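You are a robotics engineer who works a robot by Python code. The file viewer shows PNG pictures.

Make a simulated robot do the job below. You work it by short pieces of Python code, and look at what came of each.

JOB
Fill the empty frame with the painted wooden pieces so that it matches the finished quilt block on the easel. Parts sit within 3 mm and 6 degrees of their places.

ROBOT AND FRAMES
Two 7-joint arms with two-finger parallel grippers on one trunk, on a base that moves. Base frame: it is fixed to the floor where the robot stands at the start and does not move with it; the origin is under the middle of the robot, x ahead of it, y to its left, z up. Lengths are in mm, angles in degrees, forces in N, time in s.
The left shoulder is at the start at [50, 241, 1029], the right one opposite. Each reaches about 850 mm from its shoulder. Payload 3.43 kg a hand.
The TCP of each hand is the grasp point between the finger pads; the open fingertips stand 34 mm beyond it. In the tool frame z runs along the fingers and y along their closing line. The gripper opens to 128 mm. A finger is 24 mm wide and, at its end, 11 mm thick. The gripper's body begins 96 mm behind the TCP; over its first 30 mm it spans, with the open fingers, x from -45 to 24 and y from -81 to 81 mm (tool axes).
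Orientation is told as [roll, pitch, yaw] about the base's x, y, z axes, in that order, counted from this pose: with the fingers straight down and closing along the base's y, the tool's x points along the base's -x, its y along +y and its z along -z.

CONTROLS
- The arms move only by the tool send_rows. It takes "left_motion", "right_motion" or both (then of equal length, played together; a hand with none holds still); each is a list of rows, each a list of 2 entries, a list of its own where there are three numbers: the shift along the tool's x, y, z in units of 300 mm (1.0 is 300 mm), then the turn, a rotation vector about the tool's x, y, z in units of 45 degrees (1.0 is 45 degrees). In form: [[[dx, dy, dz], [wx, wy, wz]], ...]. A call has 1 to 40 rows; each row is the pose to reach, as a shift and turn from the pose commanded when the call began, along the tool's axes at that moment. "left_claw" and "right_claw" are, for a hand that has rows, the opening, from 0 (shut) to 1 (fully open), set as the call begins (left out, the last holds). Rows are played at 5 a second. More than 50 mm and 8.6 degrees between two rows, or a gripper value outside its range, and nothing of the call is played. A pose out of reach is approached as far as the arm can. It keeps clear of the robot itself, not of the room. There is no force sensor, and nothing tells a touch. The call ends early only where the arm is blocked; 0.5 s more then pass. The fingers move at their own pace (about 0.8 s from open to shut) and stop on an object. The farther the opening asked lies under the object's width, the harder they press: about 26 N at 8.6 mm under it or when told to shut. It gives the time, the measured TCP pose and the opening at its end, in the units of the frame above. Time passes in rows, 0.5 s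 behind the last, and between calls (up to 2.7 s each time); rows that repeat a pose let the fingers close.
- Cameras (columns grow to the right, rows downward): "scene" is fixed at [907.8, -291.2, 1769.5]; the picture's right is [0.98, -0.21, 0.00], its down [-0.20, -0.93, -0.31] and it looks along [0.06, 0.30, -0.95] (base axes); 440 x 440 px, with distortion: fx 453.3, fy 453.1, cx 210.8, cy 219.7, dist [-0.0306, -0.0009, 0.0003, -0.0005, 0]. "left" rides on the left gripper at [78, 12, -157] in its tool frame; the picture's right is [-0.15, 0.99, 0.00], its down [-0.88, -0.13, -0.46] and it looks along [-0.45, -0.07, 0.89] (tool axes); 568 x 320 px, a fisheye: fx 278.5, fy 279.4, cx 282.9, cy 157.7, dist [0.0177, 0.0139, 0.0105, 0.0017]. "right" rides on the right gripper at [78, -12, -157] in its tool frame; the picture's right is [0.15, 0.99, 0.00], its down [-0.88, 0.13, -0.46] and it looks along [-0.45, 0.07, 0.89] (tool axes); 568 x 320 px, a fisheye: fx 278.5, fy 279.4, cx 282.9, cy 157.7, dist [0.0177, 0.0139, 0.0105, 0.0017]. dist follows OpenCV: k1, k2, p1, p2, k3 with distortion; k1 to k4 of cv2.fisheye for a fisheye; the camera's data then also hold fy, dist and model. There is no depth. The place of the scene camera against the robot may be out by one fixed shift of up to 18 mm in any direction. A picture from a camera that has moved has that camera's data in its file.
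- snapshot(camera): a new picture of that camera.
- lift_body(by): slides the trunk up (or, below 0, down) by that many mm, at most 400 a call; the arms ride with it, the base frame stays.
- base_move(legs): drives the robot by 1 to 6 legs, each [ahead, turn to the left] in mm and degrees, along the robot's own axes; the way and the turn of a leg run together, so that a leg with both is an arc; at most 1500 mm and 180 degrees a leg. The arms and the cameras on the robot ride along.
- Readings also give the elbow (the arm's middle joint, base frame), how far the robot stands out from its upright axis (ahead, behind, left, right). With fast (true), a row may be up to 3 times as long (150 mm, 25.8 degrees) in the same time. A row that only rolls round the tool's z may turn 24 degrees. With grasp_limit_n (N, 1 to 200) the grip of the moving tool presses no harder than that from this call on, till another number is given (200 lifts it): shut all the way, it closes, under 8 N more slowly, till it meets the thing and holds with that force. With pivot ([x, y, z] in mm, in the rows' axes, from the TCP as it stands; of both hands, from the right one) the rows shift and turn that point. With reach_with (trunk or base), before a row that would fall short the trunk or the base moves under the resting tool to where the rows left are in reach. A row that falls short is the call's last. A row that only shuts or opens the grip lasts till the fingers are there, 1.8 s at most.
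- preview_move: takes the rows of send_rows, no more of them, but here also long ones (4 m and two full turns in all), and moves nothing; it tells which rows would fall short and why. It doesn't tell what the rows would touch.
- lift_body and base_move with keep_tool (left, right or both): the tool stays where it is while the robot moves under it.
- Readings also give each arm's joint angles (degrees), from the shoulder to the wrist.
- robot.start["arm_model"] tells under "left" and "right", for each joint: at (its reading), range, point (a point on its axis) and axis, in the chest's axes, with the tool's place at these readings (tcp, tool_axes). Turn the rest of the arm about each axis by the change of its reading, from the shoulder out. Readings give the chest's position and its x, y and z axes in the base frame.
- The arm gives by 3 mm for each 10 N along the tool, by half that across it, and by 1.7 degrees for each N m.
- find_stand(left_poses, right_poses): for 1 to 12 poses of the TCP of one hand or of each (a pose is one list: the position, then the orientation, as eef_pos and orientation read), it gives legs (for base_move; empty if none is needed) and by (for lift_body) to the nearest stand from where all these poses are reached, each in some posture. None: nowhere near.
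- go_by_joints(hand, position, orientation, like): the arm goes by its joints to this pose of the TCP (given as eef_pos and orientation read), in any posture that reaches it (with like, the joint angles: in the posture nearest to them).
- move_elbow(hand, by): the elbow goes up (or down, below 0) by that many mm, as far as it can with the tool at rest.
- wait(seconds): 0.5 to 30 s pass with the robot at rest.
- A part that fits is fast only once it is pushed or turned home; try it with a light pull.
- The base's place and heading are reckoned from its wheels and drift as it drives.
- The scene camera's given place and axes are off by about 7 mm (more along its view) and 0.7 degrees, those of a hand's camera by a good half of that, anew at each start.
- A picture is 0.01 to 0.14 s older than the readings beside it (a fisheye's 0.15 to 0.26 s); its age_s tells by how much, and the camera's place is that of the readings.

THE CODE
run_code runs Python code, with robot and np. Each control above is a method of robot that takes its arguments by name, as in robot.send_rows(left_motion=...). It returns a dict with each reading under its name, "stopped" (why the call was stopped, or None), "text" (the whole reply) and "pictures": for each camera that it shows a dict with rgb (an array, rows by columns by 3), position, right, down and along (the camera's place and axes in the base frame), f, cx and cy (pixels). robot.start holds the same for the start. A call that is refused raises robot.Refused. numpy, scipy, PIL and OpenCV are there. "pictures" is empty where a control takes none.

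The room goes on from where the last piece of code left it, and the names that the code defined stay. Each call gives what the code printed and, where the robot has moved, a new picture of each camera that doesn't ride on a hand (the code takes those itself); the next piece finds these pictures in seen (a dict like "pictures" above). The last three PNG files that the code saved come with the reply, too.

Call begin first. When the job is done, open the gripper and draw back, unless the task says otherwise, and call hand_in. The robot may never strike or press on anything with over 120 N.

Request:
begin()

```text
The code runs in /workdir/runs/start0.
t: 0.0
left_eef_pos: [455.2, 148.9, 974.1]
left_orientation: [0.0, 0.0, 0.1]
left_finger_gap: 127.9
left_joint angles: [113.2, 33.4, -88.9, 92.1, -69.8, 102.8, -118.8]
left_elbow: [295.7, 395.7, 1133.0]
right_eef_pos: [328.4, -174.7, 1036.4]
right_orientation: [0.1, 0.0, 0.0]
right_finger_gap: 128.1
right_joint angles: [114.2, 42.0, -69.4, 111.4, -56.9, 115.2, -99.6]
right_elbow: [267.1, -437.1, 1137.2]
trunk travel left (down, up): [-200.0, 201.0]
robot x, y, heading: [2.6, -1.1, 0.0]
stands out: [501.0, 280.0, 457.0, 502.0]
chest position: [0.8, 0.5, 1027.7]
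chest axes: [[1.0, 0.0, 0.0], [0.0, 1.0, 0.0], [0.0, 0.0, 1.0]]
at 0 s; pictures: scene
```

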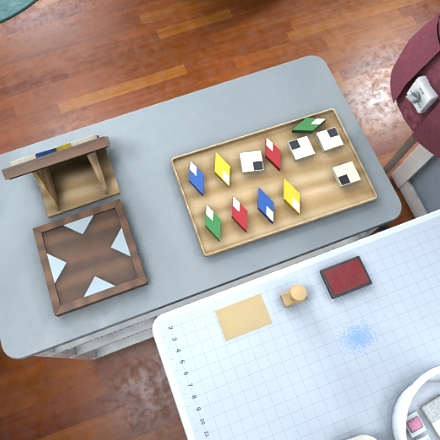

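```python
import cv2, numpy as np, json
from PIL import Image
print(robot.start.keys())
print({k:v for k,v in robot.start.items() if k not in ('pictures','text')})
sc=robot.start['pictures']['scene']
print({k:v for k,v in sc.items() if k!='rgb'})
Image.fromarray(sc['rgb']).resize((1320,1320),Image.LANCZOS).save('scene.png')
l=robot.snapshot(camera='left'); r=robot.snapshot(camera='right')
print(l['text'])
L=l['pictures']['left'];R=r['pictures']['right']
print({k:v for k,v in L.items() if k!='rgb'})
Image.fromarray(L['rgb']).resize((1136,640),Image.LANCZOS).save('l.png')
Image.fromarray(R['rgb']).resize((1136,640),Image.LANCZOS).save('r.png')
```

```text
dict_keys(['stopped', 'text', 't', 'left_eef_pos', 'left_orientation', 'left_finger_gap', 'left_joint angles', 'left_elbow', 'right_eef_pos', 'right_orientation', 'right_finger_gap', 'right_joint angles', 'right_elbow', 'trunk travel left (down, up)', 'robot x, y, heading', 'stands out', 'chest position', 'chest axes', 'pictures', 'arm_model'])
{'stopped': None, 't': 0.0, 'left_eef_pos': [455.2, 148.9, 974.1], 'left_orientation': [0.0, 0.0, 0.1], 'left_finger_gap': 127.9, 'left_joint angles': [113.2, 33.4, -88.9, 92.1, -69.8, 102.8, -118.8], 'left_elbow': [295.7, 395.7, 1133.0], 'right_eef_pos': [328.4, -174.7, 1036.4], 'right_orientation': [0.1, 0.0, 0.0], 'right_finger_gap': 128.1, 'right_joint angles': [114.2, 42.0, -69.4, 111.4, -56.9, 115.2, -99.6], 'right_elbow': [267.1, -437.1, 1137.2], 'trunk travel left (down, up)': [-200.0, 201.0], 'robot x, y, heading': [2.6, -1.1, 0.0], 'stands out': [501.0, 280.0, 457.0, 502.0], 'chest position': [0.8, 0.5, 1027.7], 'chest axes': [[1.0, 0.0, 0.0], [0.0, 1.0, 0.0], [0.0, 0.0, 1.0]], 'arm_model': {'left': {'at': [113.18, 33.43, -88.93, 92.11, -69.8, 102.78, -118.79], 'range':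 [[-66.0, 170.0], [-23.0, 147.0], [-147.0, 147.0], [2.0, 144.0], [-164.0, 164.0], [-115.0, 115.0], [-172.0, 172.0]], 'point': [[50.0, 176.8, 0.0], [50.0, 241.2, 0.0], [121.4, 292.4, 30.6], [297.8, 395.2, 106.5], [358.7, 323.6, 134.5], [454.6, 149.4, 179.7], [454.7, 149.4, 124.7]], 'axis': [[0.0, -1.0, 0.0], [-0.3936, 0.0, 0.9193], [-0.7672, -0.5508, -0.3285], [0.403, -0.0155, -0.9151], [-0.4704, 0.8542, -0.2216], [0.8759, 0.4824, 0.0002], [-0.0003, 0.0002, 1.0]], 'slides': [False, False, False, False, False, False, False], 'tcp': [454.7, 149.3, -56.3], 'tool_axes': [[-1.0, -0.0009, -0.0003], [-0.0009, 1.0, -0.0002], [0.0003, -0.0002, -1.0]]}, 'right': {'at': [114.18, 41.98, -69.39, 111.38, -56.88, 115.16, -99.61], 'range': [[-66.0, 170.0], [-23.0, 147.0], [-147.0, 147.0], [2.0, 144.0], [-164.0, 164.0], [-115.0, 115.0], [-172.0, 172.0]], 'point': [[50.0, -176.7, 0.0], [50.0, -241.1, 0.0], [113.1, -303.4, 28.3], [268.8, -434.6, 105.9], [298.9, -356.4, 156.8], [329.6, -174.4, 243.9], [329.6, -174.3, 188.9]], 'axis': [[0.0, -1.0, 0.0], [0.4096, 0.0, -0.9123], [0.6781, -0.6689, 0.3045], [-0.5982, -0.2617, 0.7574], [0.1503, 0.8917, 0.4268], [-0.9861, 0.1663, 0.0], [0.0003, 0.0018, -1.0]], 'slides': [False, False, False, False, False, False, False], 'tcp': [329.7, -174.0, 7.9], 'tool_axes': [[-1.0, -0.0006, -0.0003], [-0.0006, 1.0, 0.0018], [0.0003, 0.0018, -1.0]]}}}
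{'position': array([ 907.8, -291.2, 1769.5]), 'right': array([ 0.9786, -0.2059,  0.    ]), 'down': array([-0.1959, -0.9312, -0.3075]), 'along': array([ 0.0633,  0.3009, -0.9516]), 'f': 453.3, 'cx': 210.8, 'cy': 219.7, 'fy': 453.1, 'dist': array([-0.0306, -0.0009,  0.0003, -0.0005,  0.    ]), 'model': 'radial', 'age_s': 0.027}
taken
{'position': array([ 376.4,  161. , 1128.6]), 'right': array([ 0.1466,  0.9892, -0.0012]), 'down': array([ 0.8794, -0.1298,  0.4579]), 'along': array([ 0.4528, -0.0682, -0.889 ]), 'f': 278.5, 'cx': 282.9, 'cy': 157.7, 'fy': 279.4, 'dist': array([0.0177, 0.0139, 0.0105, 0.0017]), 'model': 'fisheye', 'age_s': 0.256}
at 0 s; pictures: scene.png, l.png, r.png
```

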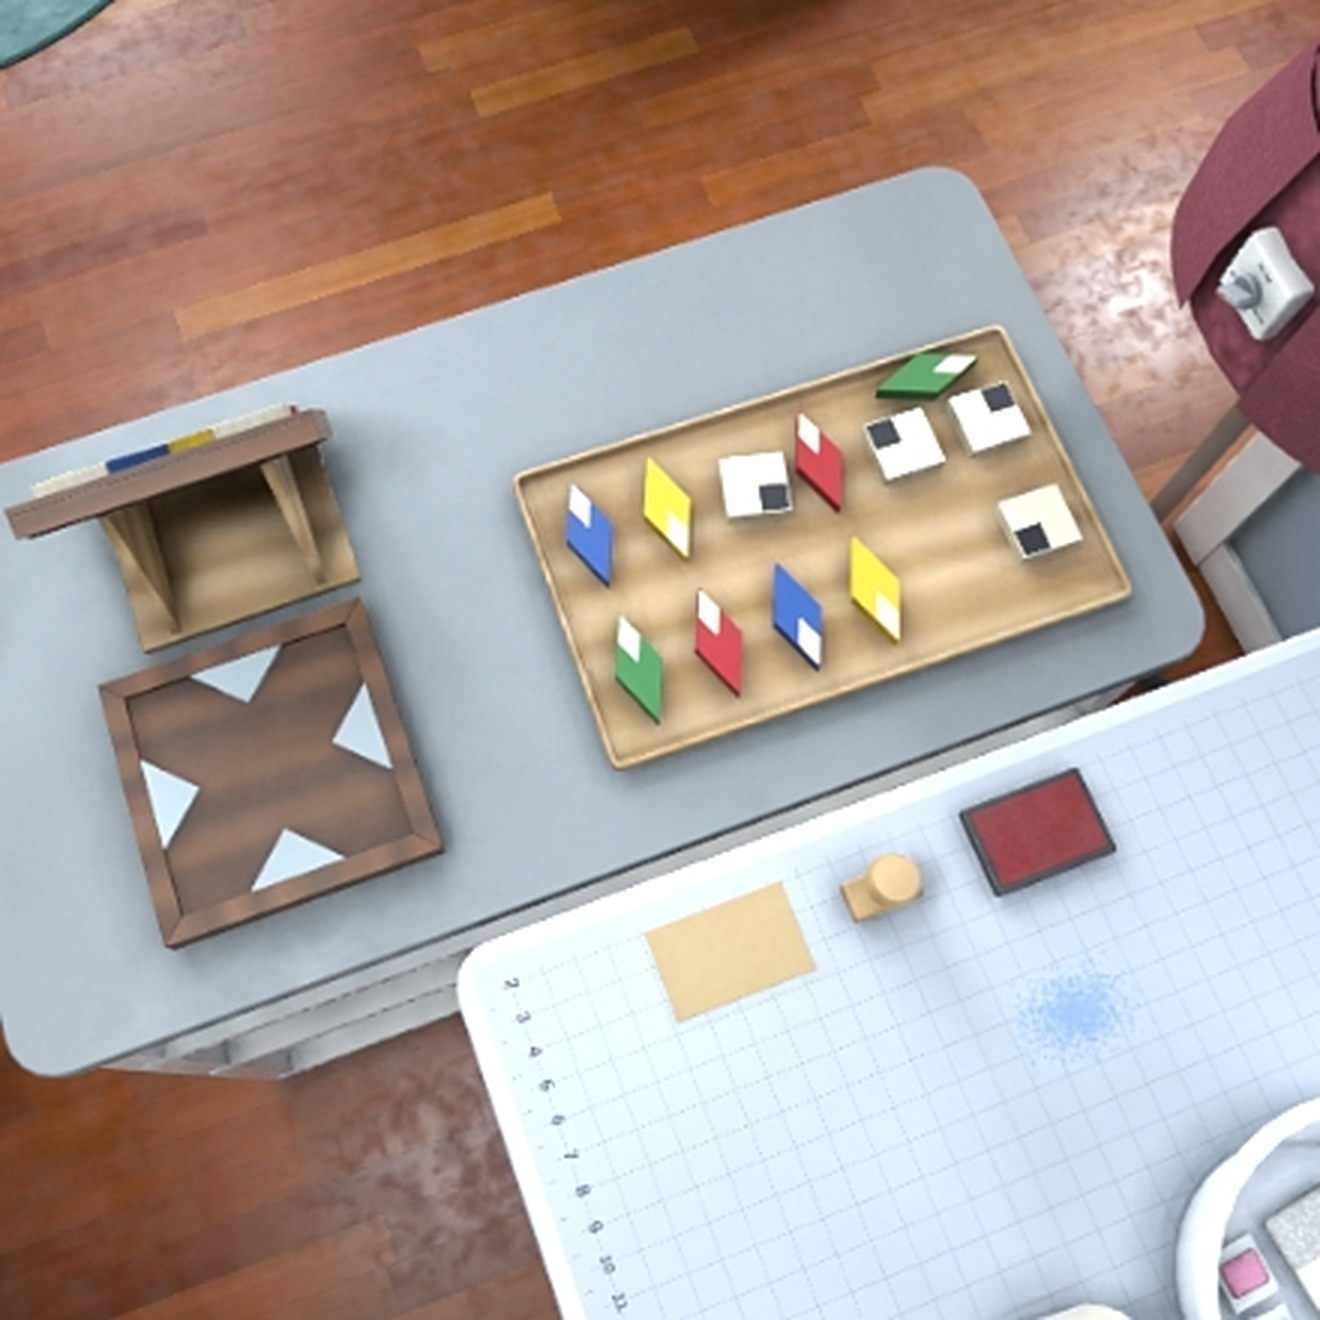

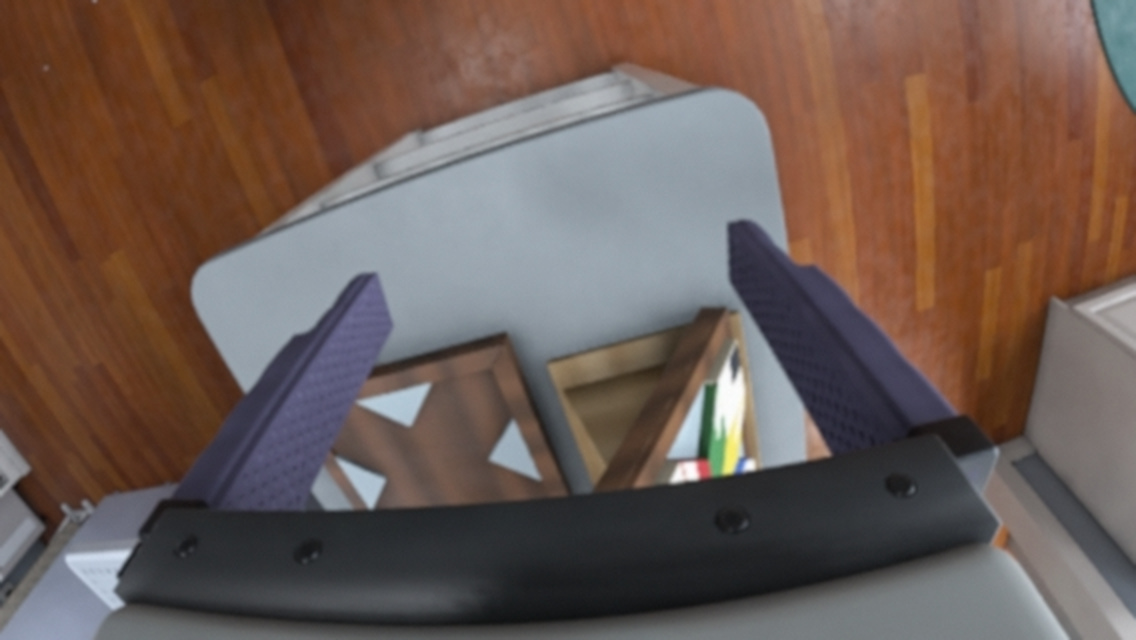

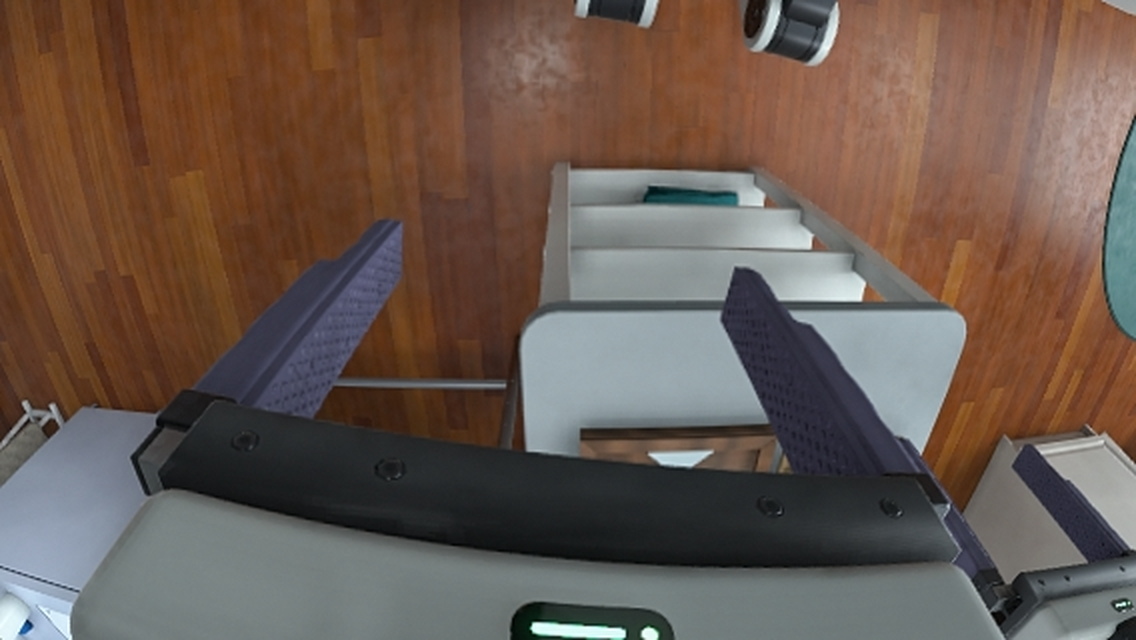

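```python
from scipy.spatial.transform import Rotation as Rot
def Kmat(c): return np.array([[c['f'],0,c['cx']],[0,c['fy'],c['cy']],[0,0,1.]])
def camR(c): return np.stack([c['right'],c['down'],c['along']],1)
def rays(c,uv):
    uv=np.array(uv,float).reshape(-1,1,2)
    if c['model']=='fisheye':
        p=uv[:,0]; x=(p[:,0]-c['cx'])/c['f']; y=(p[:,1]-c['cy'])/c['fy']
        td=np.hypot(x,y); k=c['dist']; t=td.copy()
        for _ in range(20):
            f=t*(1+k[0]*t**2+k[1]*t**4+k[2]*t**6+k[3]*t**8)-td
            df=1+3*k[0]*t**2+5*k[1]*t**4+7*k[2]*t**6+9*k[3]*t**8
            t-=f/df
        s=np.sin(t)/np.maximum(td,1e-12)
        d=np.stack([x*s,y*s,np.cos(t)],1)
    else:
        n=cv2.undistortPoints(uv,Kmat(c),np.array(c['dist']))[:,0]
        d=np.c_[n,np.ones(len(n))]
    d=d@camR(c).T
    return d/np.linalg.norm(d,axis=1,keepdims=True)
def proj(c,P):
    P=np.array(P,float).reshape(-1,3); q=(P-c['position'])@camR(c)
    if c['model']=='fisheye':
        r=np.hypot(q[:,0],q[:,1]); t=np.arctan2(r,q[:,2]); k=c['dist']
        td=t*(1+k[0]*t**2+k[1]*t**4+k[2]*t**6+k[3]*t**8); s=td/np.maximum(r,1e-12)
        return np.c_[c['cx']+c['f']*q[:,0]*s,c['cy']+c['fy']*q[:,1]*s]
    x=q[:,0]/q[:,2];y=q[:,1]/q[:,2];r2=x*x+y*y;k1,k2,p1,p2,k3=c['dist']
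    s=1+k1*r2+k2*r2**2+k3*r2**3
    return np.c_[c['cx']+c['f']*(x*s+2*p1*x*y+p2*(r2+2*x*x)),c['cy']+c['fy']*(y*s+p1*(r2+2*y*y)+2*p2*x*y)]
def onz(c,uv,z):
    d=rays(c,uv); t=(z-c['position'][2])/d[:,2]; return c['position']+d*t[:,None]
def tri(obs):
    A=np.zeros((3,3));b=np.zeros(3)
    for c,uv in obs:
        d=rays(c,uv)[0];M=np.eye(3)-np.outer(d,d);A+=M;b+=M@c['position']
    p=np.linalg.solve(A,b)
    return p,[float(np.linalg.norm(proj(c,p)[0]-uv)) for c,uv in obs]
def un(uv,s): return (np.array(uv,float)+0.5)/s-0.5
np.set_printoptions(precision=1,suppress=True,linewidth=160)
print(tri([(sc,un((100,686),3)),(L,un((505,335),2)),(R,un((772,424),2))]))
print(tri([(sc,un((168,947),3)),(R,un((581,429),2))]))
print(tri([(sc,un((198,788),3)),(L,un((411,426),2))]))
print(tri([(sc,un((8,510),3)),(L,un((728,309),2))]))
print(tri([(sc,un((146,652),3)),(L,un((548,362),2))]))
for z in (720,750,780):
    print(z,onz(sc,un([(0,465),(940,165),(1205,640),(40,1078),(515,478),(1000,325),(1132,595),(617,768),(460,960),(1320,630),(560,1320)],3),z))
```

```text
(array([567.8,  84.9, 761.9]), [3.0551218225917713, 2.7010896572258805, 3.734844120658624])
(array([ 594.9, -118.2,  758. ]), [0.1684926794652311, 0.17571918386917112])
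(array([636. ,  -8. , 777.9]), [0.5195544128307779, 0.7035748576175219])
(array([533.1, 228.4, 832.3]), [3.670256804017035, 6.843258382002904])
(array([602.1, 113. , 760. ]), [0.14613393667029526, 0.20567569181858922])
720 [[ 482.9  324.4  720. ]
 [1354.7  453.8  720. ]
 [1439.9  -38.8  720. ]
 [ 478.9 -188.1  720. ]
 [ 912.8  220.3  720. ]
 [1359.6  279.2  720. ]
 [1393.2   11.2  720. ]
 [ 946.5  -44.5  720. ]
 [ 799.8 -166.2  720. ]
 [1536.8  -50.2  720. ]
 [ 826.3 -427.6  720. ]]
750 [[ 495.   306.8  750. ]
 [1341.9  432.5  750. ]
 [1424.7  -46.   750. ]
 [ 491.1 -191.   750. ]
 [ 912.6  205.7  750. ]
 [1346.7  262.9  750. ]
 [1379.3    2.5  750. ]
 [ 945.3  -51.5  750. ]
 [ 802.8 -169.8  750. ]
 [1518.8  -57.1  750. ]
 [ 828.7 -423.7  750. ]]
780 [[ 507.2  289.2  780. ]
 [1329.1  411.2  780. ]
 [1409.4  -53.3  780. ]
 [ 503.4 -194.   780. ]
 [ 912.5  191.1  780. ]
 [1333.8  246.6  780. ]
 [1365.5   -6.1  780. ]
 [ 944.2  -58.6  780. ]
 [ 805.9 -173.4  780. ]
 [1500.8  -64.   780. ]
 [ 831.  -419.8  780. ]]
at 0 s; pictures: none, as the robot has not moved
```

```python
R0=np.diag([-1.,1,-1])
def ori2R(o): return Rot.from_euler('xyz',o,degrees=True).as_matrix()@R0
def R2ori(R): return Rot.from_matrix(R@R0.T).as_euler('xyz',degrees=True)
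ST={'last':robot.start}
CMD={}
def meas(h,r=None):
    r=r or ST['last']; return np.array(r[h+'_eef_pos'],float),ori2R(r[h+'_orientation'])
def sync(hs=('left','right')):
    for h in hs: CMD[h]=meas(h)
sync()
def mkrows(h,wps,step=45.,astep=8.):
    p0,Rc=CMD[h]; rows=[]; pp,Rp=p0,Rc
    for p,Rn in wps:
        p=np.array(p,float)
        rv=Rot.from_matrix(Rp.T@Rn).as_rotvec()
        n=int(max(1,np.ceil(np.linalg.norm(p-pp)/step),np.ceil(np.degrees(np.linalg.norm(rv))/astep)))
        for i in range(1,n+1):
            q=pp+(p-pp)*i/n; Rq=Rp@Rot.from_rotvec(rv*i/n).as_matrix()
            rows.append([list(map(float,Rc.T@(q-p0)/300)),list(map(float,np.degrees(Rot.from_matrix(Rc.T@Rq).as_rotvec())/45))])
        pp,Rp=p,Rn
    return rows
def prev(h,wps,**k):
    r=robot.preview_move(**{h+'_motion':mkrows(h,wps,**k)}); return r['text']
print(onz(L,un([(1052,298),(1136,275),(1025,440)],2),750), onz(L,un([(1025,440),(1090,0),(1136,110),(625,63),(415,133)],2),0))
print('table corners L',onz(L,un([(192,275),(250,236),(700,88),(760,100),(785,230)],2),750))
print('table corners R',onz(R,un([(520,310),(560,304),(930,304),(965,315),(522,450)],2),750))
print('wheels',onz(R,un([(580,15),(655,25),(750,45),(825,65)],2),50))
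print('legs',onz(R,un([(556,163),(760,170)],2),0))
print(tri([(L,un((1052,298),2)),(R,un((1003,438),2))]))
print(tri([(L,un((625,63),2)),(R,un((760,170),2))]))
```

```text
[[619.2 604.8 750. ]
 [609.4 737.7 750. ]
 [805.9 633.4 750. ]] [[1656.9 1569.1    0. ]
 [ 281.2 1468.9    0. ]
 [ 555.5 1702.8    0. ]
 [ 419.3  269.4    0. ]
 [ 489.8 -170.9    0. ]]
table corners L [[ 483.6 -179.2  750. ]
 [ 462.4 -105.6  750. ]
 [ 412.8  245.8  750. ]
 [ 424.3  287.8  750. ]
 [ 521.9  304.1  750. ]]
table corners R [[ 476.7 -192.6  750. ]
 [ 465.7 -158.2  750. ]
 [ 408.7  214.3  750. ]
 [ 413.2  269.2  750. ]
 [ 638.2 -173.6  750. ]]
wheels [[ 178.6 -166.9   50. ]
 [ 172.5  -18.5   50. ]
 [ 169.7  180.6   50. ]
 [ 168.1  353.9   50. ]]
legs [[ 495.  -169.     0. ]
 [ 430.8  283.     0. ]]
(array([1037.2, 1367.4,   99.5]), [0.14435130694261428, 0.14250285326632983])
(array([420.1, 263.2,  52.9]), [0.791764711044669, 0.693695815040324])
at 0 s; pictures: none, as the robot has not moved
```

```python
def upd(r):
    ST['last']=r
    if r.get('stopped'): print('STOPPED',r['stopped'])
    return r
def move(h,wps,claw=None,step=45.,astep=8.,hold=0,**kw):
    rows=mkrows(h,wps,step,astep); 
    rows+= [rows[-1]]*hold
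    assert len(rows)<=40,len(rows)
    a={h+'_motion':rows}; a.update(kw)
    if claw is not None: a[h+'_claw']=float(claw)
    r=upd(robot.send_rows(**a))
    CMD[h]=(np.array(wps[-1][0],float),wps[-1][1].copy())
    p,Rm=meas(h); e=np.linalg.norm(p-CMD[h][0]); ea=np.degrees(Rot.from_matrix(Rm.T@CMD[h][1]).magnitude())
    if e>4 or ea>2 or r.get('stopped'):
        print('MOVE ERR',e,ea,r['text']); 
    return r
def snap(h,name=None,s=2):
    c=robot.snapshot(camera=h)['pictures'][h]
    if name: Image.fromarray(c['rgb']).resize((c['rgb'].shape[1]*s,c['rgb'].shape[0]*s),Image.LANCZOS).save(name)
    return c
r=move('left',[([430,170,1040],ori2R([0,0,0]))])
print(r['text']); print(r['pictures'].keys())
r=move('left',[([430,170,1040],ori2R([0,0,90]))])
c1=snap('left','a.png')
r=move('left',[([430,170,1040],ori2R([0,0,170]))])
c2=snap('left','b.png')
print(r['text'])
```

```text
t: 1.1
left_eef_pos: [430.9, 170.4, 1040.1]
left_orientation: [0.0, 0.0, 0.0]
left_finger_gap: 127.9
left_joint angles: [127.0, 35.3, -95.5, 90.2, -59.3, 105.4, -122.2]
left_elbow: [260.2, 403.9, 1183.5]
right_eef_pos: [328.3, -174.8, 1036.4]
right_orientation: [0.1, 0.0, 0.0]
right_finger_gap: 128.1
right_joint angles: [114.3, 41.9, -69.4, 111.3, -56.8, 115.3, -99.6]
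right_elbow: [268.1, -433.6, 1133.3]
left joints allow a turn about the tool's z of: [50.0, -320.0]
trunk travel left (down, up): [-200.0, 201.0]
robot x, y, heading: [2.6, -1.1, 0.0]
stands out: [477.0, 280.0, 468.0, 501.0]
chest position: [-0.8, 0.7, 1027.9]
chest axes: [[1.0, 0.0, 0.0], [0.0, 1.0, 0.0001], [0.0, -0.0001, 1.0]]
dict_keys([])
t: 6.5
left_eef_pos: [430.2, 170.3, 1037.2]
left_orientation: [0.0, 0.0, 170.1]
left_finger_gap: 127.9
left_joint angles: [146.4, 29.2, -124.4, 90.6, -43.3, 90.9, 36.6]
left_elbow: [211.0, 378.5, 1252.7]
right_eef_pos: [328.4, -174.7, 1036.4]
right_orientation: [0.1, 0.0, 0.0]
right_finger_gap: 128.1
right_joint angles: [114.2, 42.0, -69.4, 111.4, -56.9, 115.1, -99.6]
right_elbow: [270.8, -432.9, 1135.2]
left joints allow a turn about the tool's z of: [220.0, -150.0]
trunk travel left (down, up): [-200.0, 201.0]
robot x, y, heading: [2.6, -1.1, 0.0]
stands out: [528.0, 280.0, 452.0, 502.0]
chest position: [-0.5, -0.6, 1030.4]
chest axes: [[1.0, 0.0, 0.0], [0.0, 1.0, 0.0], [0.0, 0.0, 1.0]]
at 6 s; pictures: scene, a.png, b.png
```

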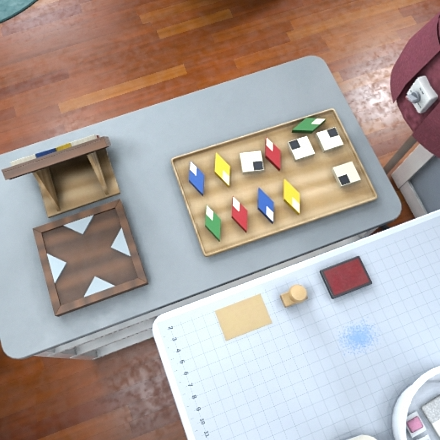

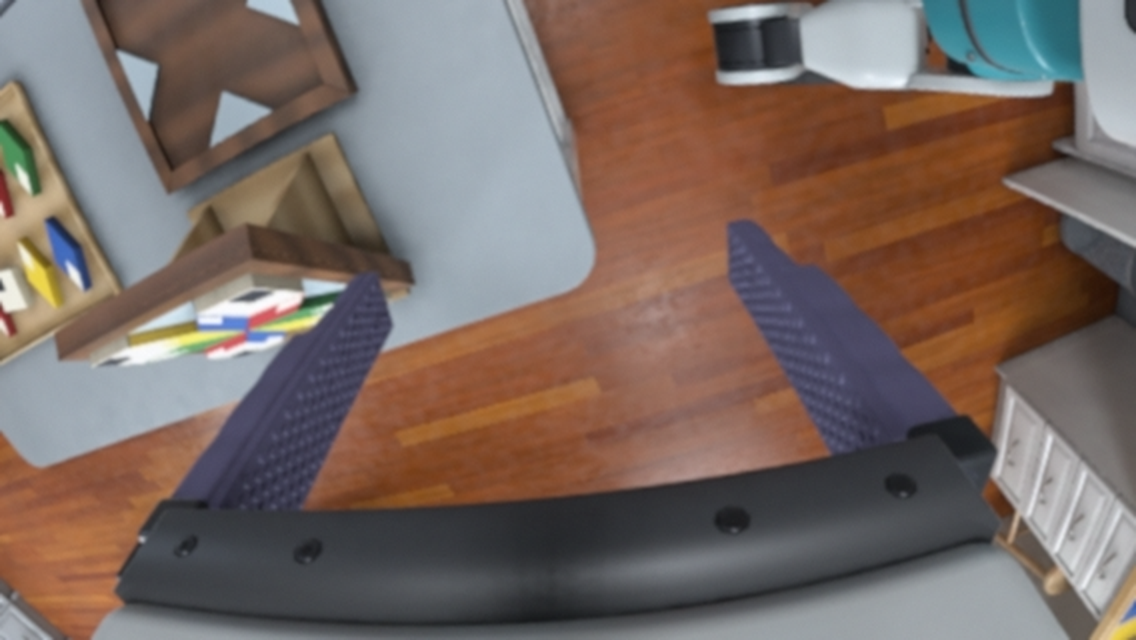

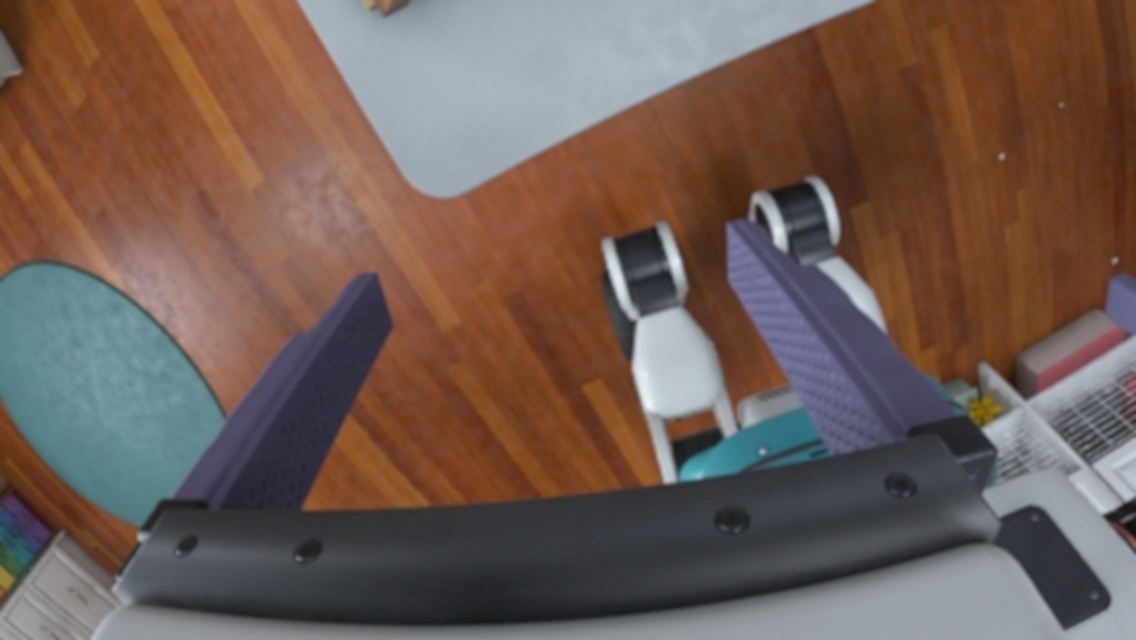

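```python
print('knee',tri([(c1,un((712,45),2)),(c2,un((635,232),2)),(R,un((785,58),2))]))
print('easel top front near',tri([(c1,un((247,262),2)),(sc,un((8,510),3))]))
print('easel top back near',tri([(c1,un((247,225),2)),(sc,un((18,538),3))]))
print('easel top back far',tri([(c1,un((56,330),2)),(sc,un((330,437),3))]))
print('frame corner',tri([(c1,un((356,90),2)),(sc,un((100,686),3)),(L,un((505,335),2))]))
print('frame corner',tri([(c1,un((168,188),2)),(sc,un((360,598),3))]))
print('base corner',tri([(c1,un((333,134),2)),(L,un((548,362),2))]))
print('easel foot',tri([(c1,un((411,283),2)),(c2,un((385,14),2))]))
print('tablecorner',tri([(c1,un((590,280),2)),(c2,un((432,196),2)),(L,un((752,96),2))]))
print('rug',onz(c2,un([(40,262),(170,345),(228,420),(135,525)],2),0))
print('cab',onz(c1,un([(1000,368),(1005,183)],2),750))
print('chair', onz(sc,un([(1172,260),(1180,305),(1320,45),(1240,410)],3),500),onz(sc,un([(1160,520)],3),0))
```

```text
knee (array([207.2, 122.9, 386.3]), [5.506256009313019, 3.218290796295635, 3.3074935188620684])
easel top front near (array([585.1, 152.5, 964.1]), [4.483339540700131, 2.2832948792017254])
easel top back near (array([585.9, 137. , 952.4]), [4.185098986424774, 2.155516884707264])
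easel top back far (array([794.5, 175.4, 939.6]), [3.6680672737914453, 2.579605388336366])
frame corner (array([571.4,  88.1, 776.6]), [5.233804881728257, 1.0087832232095377, 4.172749363098195])
frame corner (array([777.8, 119.9, 781.9]), [3.0331178424713583, 2.3183568668557197])
base corner (array([607.1, 116.7, 762.5]), [4.337806345242285, 4.505087678055298])
easel foot (array([579.4, 264.2, 759.6]), [1.2742594422849245, 1.4564870585602367])
tablecorner (array([424.4, 291.3, 735.4]), [1.1626055526883987, 1.375835779894775, 3.097470579011091])
rug [[ 616.2 1839.5    0. ]
 [ 197.4 1486.4    0. ]
 [ -94.4 1452.4    0. ]
 [-443.  2361.3    0. ]]
cab [[-46.7 461.  750. ]
 [  1.3 235.7 750. ]]
chair [[1663.9  439.4  500. ]
 [1653.5  383.5  500. ]
 [1934.9  685.6  500. ]
 [1673.8  249.6  500. ]] [[1801.9  319.2    0. ]]
at 6 s; pictures: none, as the robot has not moved
```

```python
print('cab',tri([(c1,un((1000,368),2)),(c2,un((62,530),2))]))
print('back things on floor',onz(c2,un([(1020,390),(1100,312),(985,410),(980,365)],2),0))
print('back things z500',onz(c2,un([(1020,390),(1100,312),(985,410),(980,365)],2),500))
AM=robot.start['arm_model']
def fk(h,q):
    m=AM[h]; dq=np.radians(np.array(q)-np.array(m['at']))
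    Rr=np.eye(3);t=np.zeros(3);pts=[];axs=[]
    for i in range(7):
        p=np.array(m['point'][i]);a=np.array(m['axis'][i]);a=a/np.linalg.norm(a)
        pts.append(Rr@p+t);axs.append(Rr@a)
        Ri=Rot.from_rotvec(a*dq[i]).as_matrix()
        t=Rr@(p-Ri@p)+t; Rr=Rr@Ri
    return Rr@np.array(m['tcp'])+t, Rr@np.array(m['tool_axes']).T, np.array(pts),np.array(axs)
r=ST['last']
p,Rm,pts,axs=fk('left',r['left_joint angles']); print(p+r['chest position'],R2ori(Rm),pts+r['chest position'])
for e in (2,20,40,60):
    q=list(AM['right']['at']);q[3]=e
    _,_,pts,_=fk('right',q);print(e,np.linalg.norm(pts[5]-pts[1]))
```

```text
cab (array([ 531.8,    9.4, 1272.3]), [2471.7620988270205, 2793.3105778279883])
back things on floor [[ -828.7 -1015.5     0. ]
 [ -633.  -1357.1     0. ]
 [ -854.5  -866.8     0. ]
 [ -649.6  -820.9     0. ]]
back things z500 [[-270.9 -529.2  500. ]
 [-157.1 -727.7  500. ]
 [-285.8 -442.7  500. ]
 [-166.7 -416.1  500. ]]
[ 429.2  169.6 1039.3] [ -0.   -0.1 170.1] [[  49.5  176.2 1030.4]
 [  49.5  240.6 1030.4]
 [  94.4  285.9 1098.1]
 [ 213.1  377.4 1256.2]
 [ 289.   317.3 1272.2]
 [ 429.3  169.4 1275.3]
 [ 429.4  169.5 1220.3]]
2 610.7325367964071
20 607.7944809314331
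40 586.9978013517009
60 548.3711123061871
at 6 s; pictures: none, as the robot has not moved
```

```python
r=upd(robot.lift_body(by=120)); sync()
print(r['left_eef_pos'],r['chest position'])
def tilt(yaw,t): return Rot.from_euler('z',yaw,degrees=True).as_matrix()@Rot.from_euler('y',-t,degrees=True).as_matrix()@R0
wp=[([330,480,1180],tilt(130,30))]
print(prev('left',wp))
move('left',wp)
c3=snap('left','a.png')
wp=[([380,480,1180],tilt(60,35))]
move('left',wp)
c4=snap('left','b.png')
print(ST['last']['text'])
```

```text
[429.2, 170.8, 1156.9] [-0.1, -0.6, 1148.0]
left hand would fall short: row 7, 8 (row 7: joint 3, 6 at its end (1 is at the shoulder); short by 33.0 mm and 5.0 degrees; another posture of the arm reaches the last pose; with reach_with the robot looks for a place from which the rows are in reach)
MOVE ERR 74.85138609271038 11.529296425315868 t: 10.3
left_eef_pos: [352.2, 409.0, 1171.7]
left_orientation: [-1.7, -23.0, 139.8]
left_finger_gap: 127.9
left_joint angles: [160.6, 45.5, -146.4, 92.3, -56.9, 115.4, -18.1]
left_elbow: [140.3, 453.6, 1358.2]
left hand out of reach, approached as far as the arm can: row 7 (row 7: joint 3, 6 at its end (1 is at the shoulder); short by 35.0 mm and 5.0 degrees)
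right_eef_pos: [329.7, -174.7, 1156.3]
right_orientation: [0.1, 0.0, 0.0]
right_finger_gap: 128.1
right_joint angles: [114.1, 42.0, -69.4, 111.5, -56.9, 115.1, -99.6]
right_elbow: [269.8, -434.7, 1253.4]
left joints allow a turn about the tool's z of: [150.0, -190.0]
trunk travel left (down, up): [-320.0, 81.0]
robot x, y, heading: [2.6, -1.1, 0.0]
stands out: [471.0, 280.0, 528.0, 502.0]
chest position: [0.1, -1.4, 1149.5]
chest axes: [[1.0, 0.0, 0.0], [0.0, 1.0, 0.0001], [0.0, -0.0001, 1.0]]
MOVE ERR 68.74859998574517 11.24059448776822 t: 12.6
left_eef_pos: [405.1, 416.0, 1179.4]
left_orientation: [-8.7, -34.3, 73.6]
left_finger_gap: 127.9
left_joint angles: [157.2, 60.7, -125.2, 114.0, -88.9, 109.2, -71.7]
left_elbow: [126.5, 502.8, 1295.8]
right_eef_pos: [328.6, -174.7, 1157.1]
right_orientation: [0.1, 0.0, 0.0]
right_finger_gap: 128.1
right_joint angles: [114.3, 41.9, -69.3, 111.2, -56.8, 115.3, -99.6]
right_elbow: [268.9, -436.0, 1252.5]
left joints allow a turn about the tool's z of: [100.0, -240.0]
trunk travel left (down, up): [-320.0, 81.0]
robot x, y, heading: [2.6, -1.1, 0.0]
stands out: [487.0, 280.0, 575.0, 501.0]
chest position: [0.1, 0.2, 1147.9]
chest axes: [[1.0, 0.0, 0.0], [0.0, 1.0, 0.0], [0.0, 0.0, 1.0]]
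t: 12.6
left_eef_pos: [405.1, 416.0, 1179.4]
left_orientation: [-8.7, -34.3, 73.6]
left_finger_gap: 127.9
left_joint angles: [157.2, 60.7, -125.2, 114.0, -88.9, 109.2, -71.7]
left_elbow: [126.5, 502.8, 1295.8]
right_eef_pos: [328.6, -174.7, 1157.1]
right_orientation: [0.1, 0.0, 0.0]
right_finger_gap: 128.1
right_joint angles: [114.3, 41.9, -69.3, 111.2, -56.8, 115.3, -99.6]
right_elbow: [268.9, -436.0, 1252.5]
left joints allow a turn about the tool's z of: [100.0, -240.0]
trunk travel left (down, up): [-320.0, 81.0]
robot x, y, heading: [2.6, -1.1, 0.0]
stands out: [487.0, 280.0, 575.0, 501.0]
chest position: [0.1, 0.2, 1147.9]
chest axes: [[1.0, 0.0, 0.0], [0.0, 1.0, 0.0], [0.0, 0.0, 1.0]]
at 13 s; pictures: scene, a.png, b.png
```

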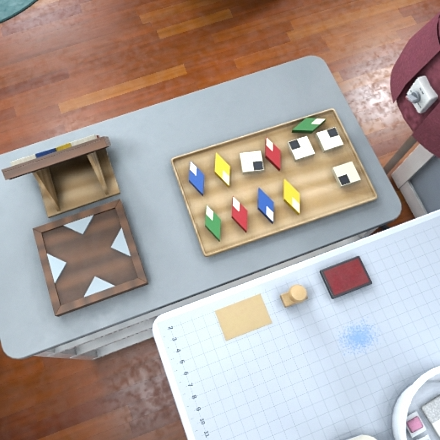

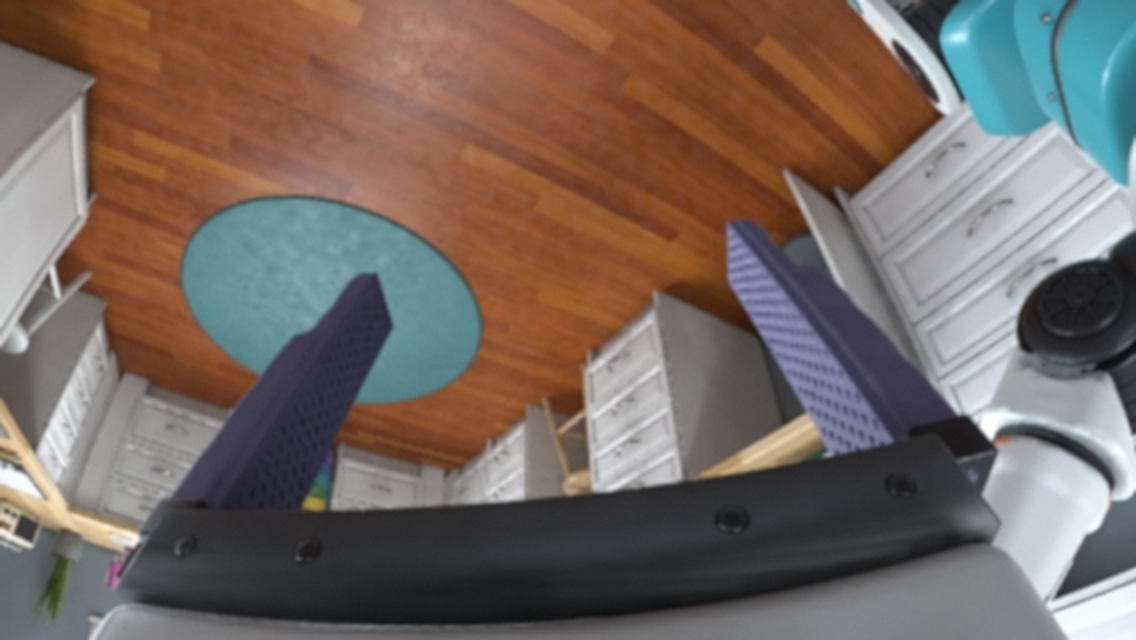

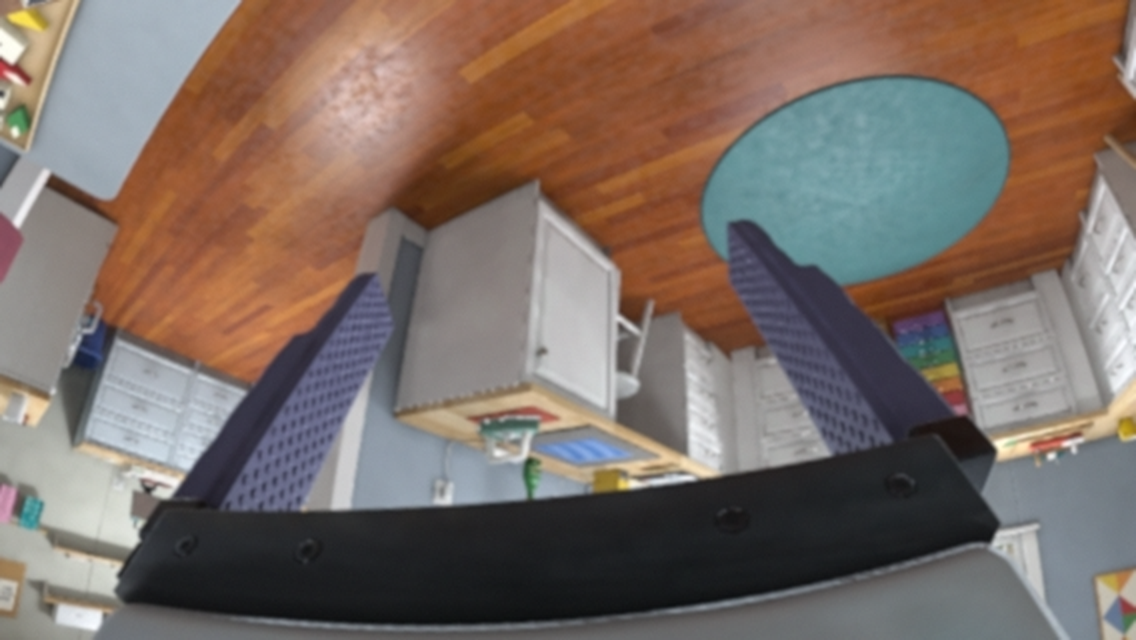

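```python
sync()
print(onz(c3,un([(785,170),(838,188),(655,292),(960,105),(93,78),(585,352)],2),0))
print(onz(c4,un([(537,182),(390,208),(425,230),(118,228)],2),0))
from scipy.optimize import least_squares
def ik(h,p,Rt,q0=None,margin=4,tries=8,rng=np.random.default_rng(0)):
    lo=np.array(AM[h]['range'])[:,0]+margin;hi=np.array(AM[h]['range'])[:,1]-margin
    best=None
    for k in range(tries):
        q=np.array(q0 if q0 is not None else AM[h]['at'],float)
        if k: q=q+rng.normal(0,30,7); q[6]=rng.uniform(-160,160)
        q=np.clip(q,lo+1e-3,hi-1e-3)
        def f(q):
            pp,Rr,_,_=fk(h,q); return np.r_[pp-p,200*Rot.from_matrix(Rr@Rt.T).as_rotvec()]
        s=least_squares(f,q,bounds=(lo,hi),x_scale=10,max_nfev=60)
        e=np.linalg.norm(s.fun)
        if best is None or e<best[0]: best=(e,s.x)
        if e<0.3: break
    return best
TH=np.radians(8.5); U=np.array([np.cos(TH),np.sin(TH)]);V=np.array([-np.sin(TH),np.cos(TH)]);O=np.array([405,295.])
def uv2xy(u,v): return O+u*U+v*V
def xy2uv(p): p=np.array(p)[...,:2]-O; return np.stack([p@U,p@V],-1)
pcs=onz(sc,un([(589,535),(667,507),(756,484),(819,462),(925,372),(904,443),(989,418),(1040,521),(875,589),(797,616),(718,642),(638,668)],3),770)
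print(pcs); print(xy2uv(pcs))
print(xy2uv(onz(sc,un([(100,686),(360,598),(443,851),(168,947)],3),768)))
print(xy2uv(onz(sc,un([(0,465),(480,312),(930,166),(1200,620),(1160,665),(80,1075)],3),750)))
```

```text
[[-659.6  532.5    0. ]
 [-847.4  442.9    0. ]
 [-756.1 1149.1    0. ]
 [-862.5  -23.5    0. ]
 [1129.7 1507.8    0. ]
 [-804.7 1560.8    0. ]]
[[1141.  1475.     0. ]
 [1709.6 1341.5    0. ]
 [1679.5 1515.4    0. ]
 [3057.8  714.1    0. ]]
[[ 961.3  134.6  770. ]
 [1027.2  145.6  770. ]
 [1101.9  150.7  770. ]
 [1156.6  159.3  770. ]
 [1263.6  221.5  770. ]
 [1228.9  161.7  770. ]
 [1303.7  169.5  770. ]
 [1317.5   72.5  770. ]
 [1172.4   43.3  770. ]
 [1106.8   34.   770. ]
 [1041.6   25.8  770. ]
 [ 976.4   17.8  770. ]]
[[ 526.4 -240.8]
 [ 593.3 -239.7]
 [ 667.9 -245.7]
 [ 723.2 -245.3]
 [ 838.3 -199.6]
 [ 795.1 -253.6]
 [ 870.3 -256.9]
 [ 869.5 -354.9]
 [ 721.8 -362.4]
 [ 655.5 -361.9]
 [ 589.8 -360.4]
 [ 524.2 -358.6]]
[[ 129.8 -226.9]
 [ 339.7 -227.7]
 [ 339.3 -441. ]
 [ 129.6 -438.5]]
[[  90.8   -1.6]
 [ 511.3   -3.8]
 [ 938.    -0.4]
 [ 962.2 -471.5]
 [ 914.4 -494.1]
 [  41.2 -501.3]]
at 13 s; pictures: none, as the robot has not moved
```

```python
ch=np.array(ST['last']['chest position'])
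for q in ([30,12,0,125,0,0,0],[45,15,-20,120,0,-60,0],[45,15,-20,120,0,60,0],[60,15,-20,115,0,90,0]):
    p,Rm,pts,_=fk('left',q); print(q,p+ch,Rm[:,2],Rm[:,0],pts[3]+ch,pts[5]+ch)
```

```text
[30, 12, 0, 125, 0, 0, 0] [ 466.9  245.1 1367. ] [ 0.4 -0.1  0.9] [ 0.9  0.2 -0.4] [219.  305.7 895.3] [ 365.7  273.3 1155.7]
[45, 15, -20, 120, 0, -60, 0] [ 611.1  154.3 1243.4] [ 1.  -0.2  0.2] [ 0.2  0.4 -0.9] [276.4 314.9 948.2] [ 381.9  191.4 1201.2]
[45, 15, -20, 120, 0, 60, 0] [ 220.8  130.2 1362.3] [-0.7 -0.3  0.7] [ 0.7 -0.3  0.6] [276.4 314.9 948.2] [ 381.9  191.4 1201.2]
[60, 15, -20, 115, 0, 90, 0] [ 149.3  171.6 1308.3] [-1.  -0.1  0.1] [ 0.1 -0.4  0.9] [ 320.3  314.9 1013.6] [ 382.7  194.2 1281.7]
at 13 s; pictures: none, as the robot has not moved
```

```python
def gobyj(h,p,Rm,like=None):
    a=dict(hand=h,position=[float(x) for x in p],orientation=[float(x) for x in R2ori(Rm)])
    if like is not None: a['like']=[float(x) for x in like]
    r=upd(robot.go_by_joints(**a)); sync([h]); return r
q=[35,14,-10,125,0,-40,0]
p,Rm,pts,_=fk('left',q); print(p+ch,R2ori(Rm),pts[3]+ch)
try:
    r=gobyj('left',p+ch,Rm,q); print(r['text'])
except robot.Refused as e: print('refused',e)
```

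```text
[ 573.1  197.1 1280.5] [ 147.3  -56.9 -152.1] [239.2 312.9 912.1]
refused it found no way there; nothing moved
at 13 s; pictures: scene
```

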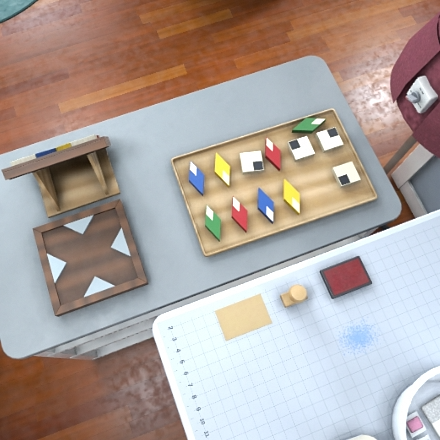

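```python
def move(h,wps,claw=None,step=45.,astep=8.,hold=0,**kw):
    rows=mkrows(h,wps,step,astep); 
    rows+= [rows[-1]]*hold
    assert len(rows)<=40,len(rows)
    a={h+'_motion':rows}; a.update(kw)
    if claw is not None: a[h+'_claw']=float(claw)
    r=upd(robot.send_rows(**a))
    CMD[h]=(np.array(wps[-1][0],float),wps[-1][1].copy())
    p,Rm=meas(h); e=np.linalg.norm(p-CMD[h][0]); ea=np.degrees(Rot.from_matrix(Rm.T@CMD[h][1]).magnitude())
    if e>6 or ea>2.5 or r.get('stopped') or 'out of reach' in r['text']:
        print('MOVE ERR',e,ea,r['text']); sync([h]); raise RuntimeError('move failed')
    return r
wp=[([420,200,1130],ori2R([0,0,20]))]
print(prev('left',wp))
r=move('left',wp); print(r['text'])
```

```text
every row is in reach
t: 14.6
left_eef_pos: [421.1, 200.7, 1129.6]
left_orientation: [-0.2, 0.2, 20.3]
left_finger_gap: 127.9
left_joint angles: [134.7, 40.7, -109.5, 97.7, -55.8, 97.0, -106.5]
left_elbow: [226.5, 429.4, 1319.3]
right_eef_pos: [328.4, -174.5, 1157.2]
right_orientation: [0.1, 0.0, 0.1]
right_finger_gap: 128.1
right_joint angles: [114.3, 41.9, -69.4, 111.3, -56.8, 115.2, -99.6]
right_elbow: [268.9, -436.0, 1252.5]
left joints allow a turn about the tool's z of: [70.0, -290.0]
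trunk travel left (down, up): [-320.0, 81.0]
robot x, y, heading: [2.6, -1.1, 0.0]
stands out: [469.0, 280.0, 499.0, 501.0]
chest position: [-0.0, 0.3, 1148.4]
chest axes: [[1.0, 0.0001, 0.0002], [-0.0001, 1.0, -0.0002], [-0.0002, 0.0002, 1.0]]
at 15 s; pictures: scene
```

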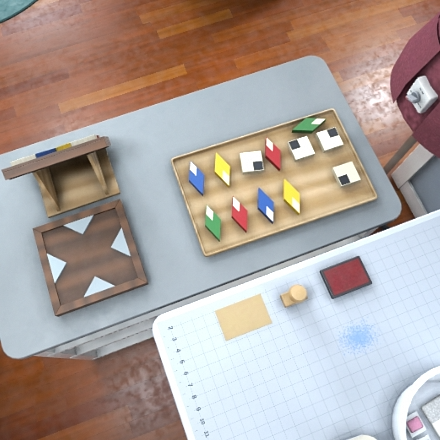

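```python
r=upd(robot.base_move(legs=[[0,90],[800,0]])); sync(); print(r['text'])
```

```text
t: 22.8
left_eef_pos: [-120.2, 1225.6, 1130.1]
left_orientation: [-0.1, 0.1, 106.5]
left_finger_gap: 127.9
left_joint angles: [134.7, 40.9, -109.4, 97.8, -55.9, 96.9, -106.4]
left_elbow: [-359.2, 1053.0, 1318.1]
right_eef_pos: [250.5, 1110.2, 1156.2]
right_orientation: [0.1, 0.0, 86.3]
right_finger_gap: 128.1
right_joint angles: [114.2, 42.0, -69.3, 111.3, -56.9, 115.2, -99.6]
right_elbow: [506.4, 1029.8, 1254.5]
trunk travel left (down, up): [-319.0, 82.0]
robot x, y, heading: [51.3, 792.7, 86.0]
stands out: [469.0, 280.0, 500.0, 501.0]
chest position: [53.0, 792.6, 1147.6]
chest axes: [[0.0676, 0.9977, -0.0002], [-0.9977, 0.0676, 0.0], [0.0, 0.0002, 1.0]]
at 23 s; pictures: scene
```

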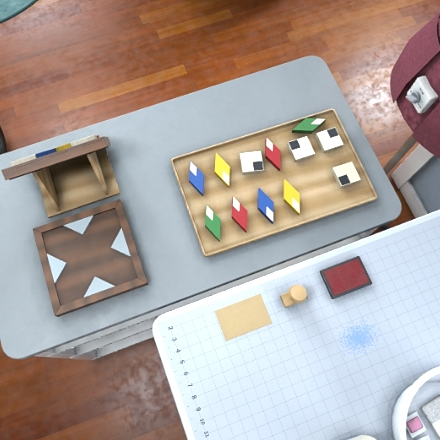

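```python
def legs_to(x,y,hd):
    x0,y0,h0=ST['last']['robot x, y, heading']
    a=np.degrees(np.arctan2(y-y0,x-x0)); w=lambda t:(t+180)%360-180
    return [[0,float(w(a-h0))],[float(np.hypot(x-x0,y-y0)),0],[0,float(w(hd-a))]]
x0,y0,h0=ST['last']['robot x, y, heading']
assert not ST['last']['stopped'] and y0>700
lg=legs_to(790,920,-81.5); print(lg)
r=upd(robot.base_move(legs=lg)); sync(); print(r['text'])
c=snap('right','a.png')
```

```text
[[0, -76.22226830877764], [749.5885404673687, 0], [0, -91.27773169122236]]
t: 34.0
left_eef_pos: [1081.1, 608.2, 1129.8]
left_orientation: [-0.1, 0.1, -55.1]
left_finger_gap: 127.9
left_joint angles: [134.6, 40.8, -109.3, 97.7, -56.0, 97.0, -106.3]
left_elbow: [1253.5, 848.4, 1318.9]
right_eef_pos: [694.6, 602.2, 1156.3]
right_orientation: [0.1, -0.1, -75.5]
right_finger_gap: 128.1
right_joint angles: [114.1, 42.0, -69.3, 111.3, -57.0, 115.2, -99.6]
right_elbow: [427.5, 596.3, 1252.6]
trunk travel left (down, up): [-319.0, 82.0]
robot x, y, heading: [782.5, 969.6, -75.4]
stands out: [469.0, 280.0, 499.0, 501.0]
chest position: [781.3, 965.0, 1148.4]
chest axes: [[0.2507, -0.9681, 0.0], [0.9681, 0.2507, -0.0002], [0.0002, 0.0, 1.0]]
at 34 s; pictures: scene, a.png
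```

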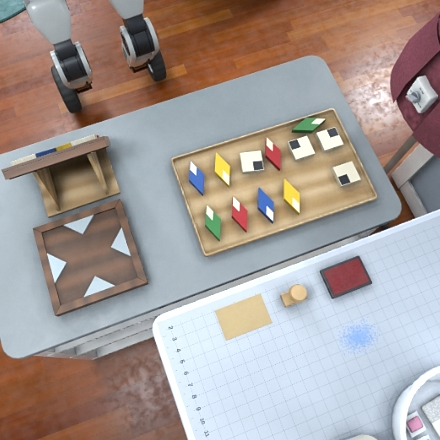

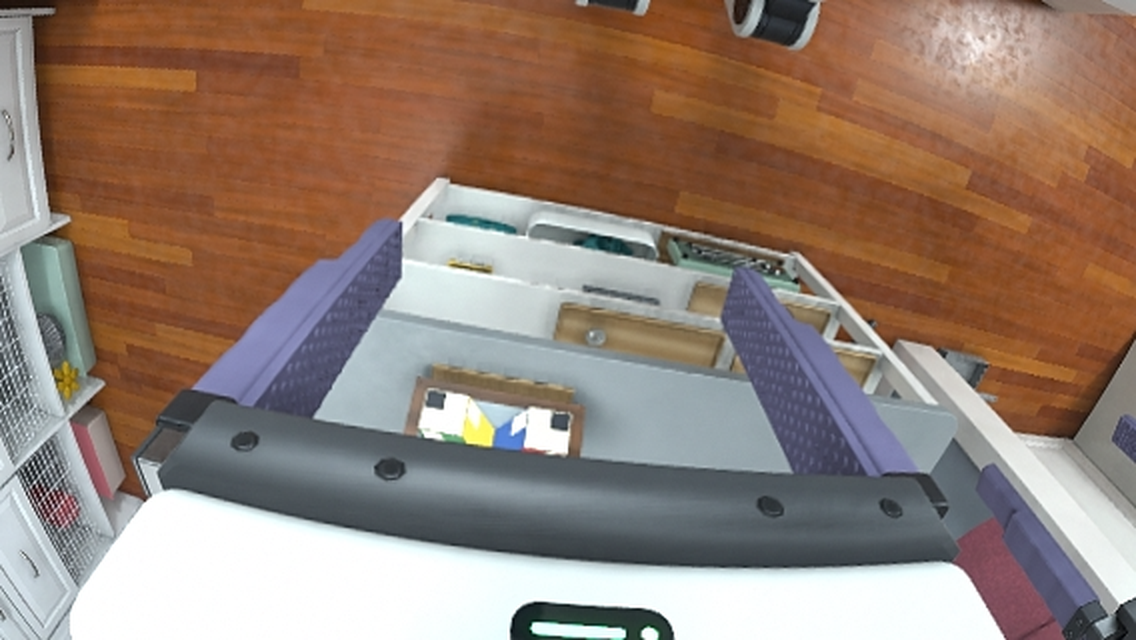

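```python
def cam_in_tool(h,c):
    p,Rm=meas(h); return Rm.T@(c['position']-p), Rm.T@camR(c)
CT={'right':cam_in_tool('right',c)}
print(CT['right'][0]); print(np.round(CT['right'][1],4).tolist())
def look(h,target,viewdir,dist,down,up_off=10):
    # viewdir: direction camera->target ; down: rough world dir of picture-down
    z=np.array(viewdir,float);z/=np.linalg.norm(z)
    y=np.array(down,float);y-=z*(y@z);y/=np.linalg.norm(y);x=np.cross(y,z)
    Rc=np.stack([x,y,z],1)@Rot.from_euler('x',-up_off,degrees=True).as_matrix()
    pc=np.array(target)-z*dist
    Rt=Rc@CT[h][1].T
    return pc-Rt@CT[h][0],Rt
p,Rt=look('right',[683,222,855],[0.13,-0.89,-0.50],360,[0,0,1])
print(p,R2ori(Rt),Rt[:,2],p+34*Rt[:,2])
print(prev('right',[(p,Rt)]))
```

```text
[  79.1  -11.2 -155.9]
[[0.1485, -0.8802, -0.4507], [0.9889, 0.1318, 0.0683], [-0.0007, -0.4558, 0.8901]]
[660.7 369.4 972.8] [  8.1 -43.2 -93.4] [ 0.1 -0.7 -0.7] [664.1 346.1 948.2]
every row is in reach
at 34 s; pictures: scene
```

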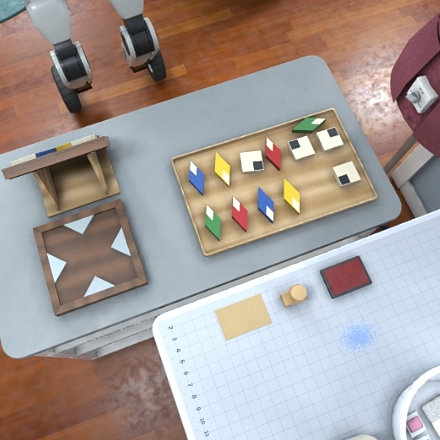

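```python
r=move('right',[(p,Rt)],hold=2)
e1=snap('right','a.png')
print(r['text'])
Image.fromarray(e1['rgb'][0:240,160:410]).rotate(180).resize((1000,960),Image.LANCZOS).save('b.png')
```

```text
t: 36.0
left_eef_pos: [1081.0, 608.3, 1129.8]
left_orientation: [-0.1, 0.1, -55.2]
left_finger_gap: 127.9
left_joint angles: [134.6, 40.8, -109.3, 97.7, -56.0, 97.0, -106.3]
left_elbow: [1253.5, 848.4, 1318.9]
right_eef_pos: [660.3, 370.0, 972.1]
right_orientation: [8.0, -43.3, -93.3]
right_finger_gap: 128.1
right_joint angles: [95.7, 60.0, -97.8, 121.0, -131.4, 71.3, -95.8]
right_elbow: [353.2, 625.7, 1163.0]
right joints allow a turn about the tool's z of: [310.0, -80.0]
trunk travel left (down, up): [-319.0, 82.0]
robot x, y, heading: [782.5, 969.7, -75.4]
stands out: [595.0, 280.0, 499.0, 562.0]
chest position: [781.3, 965.1, 1148.5]
chest axes: [[0.2505, -0.9681, 0.0001], [0.9681, 0.2505, -0.0002], [0.0002, 0.0002, 1.0]]
at 36 s; pictures: scene, a.png, b.png
```

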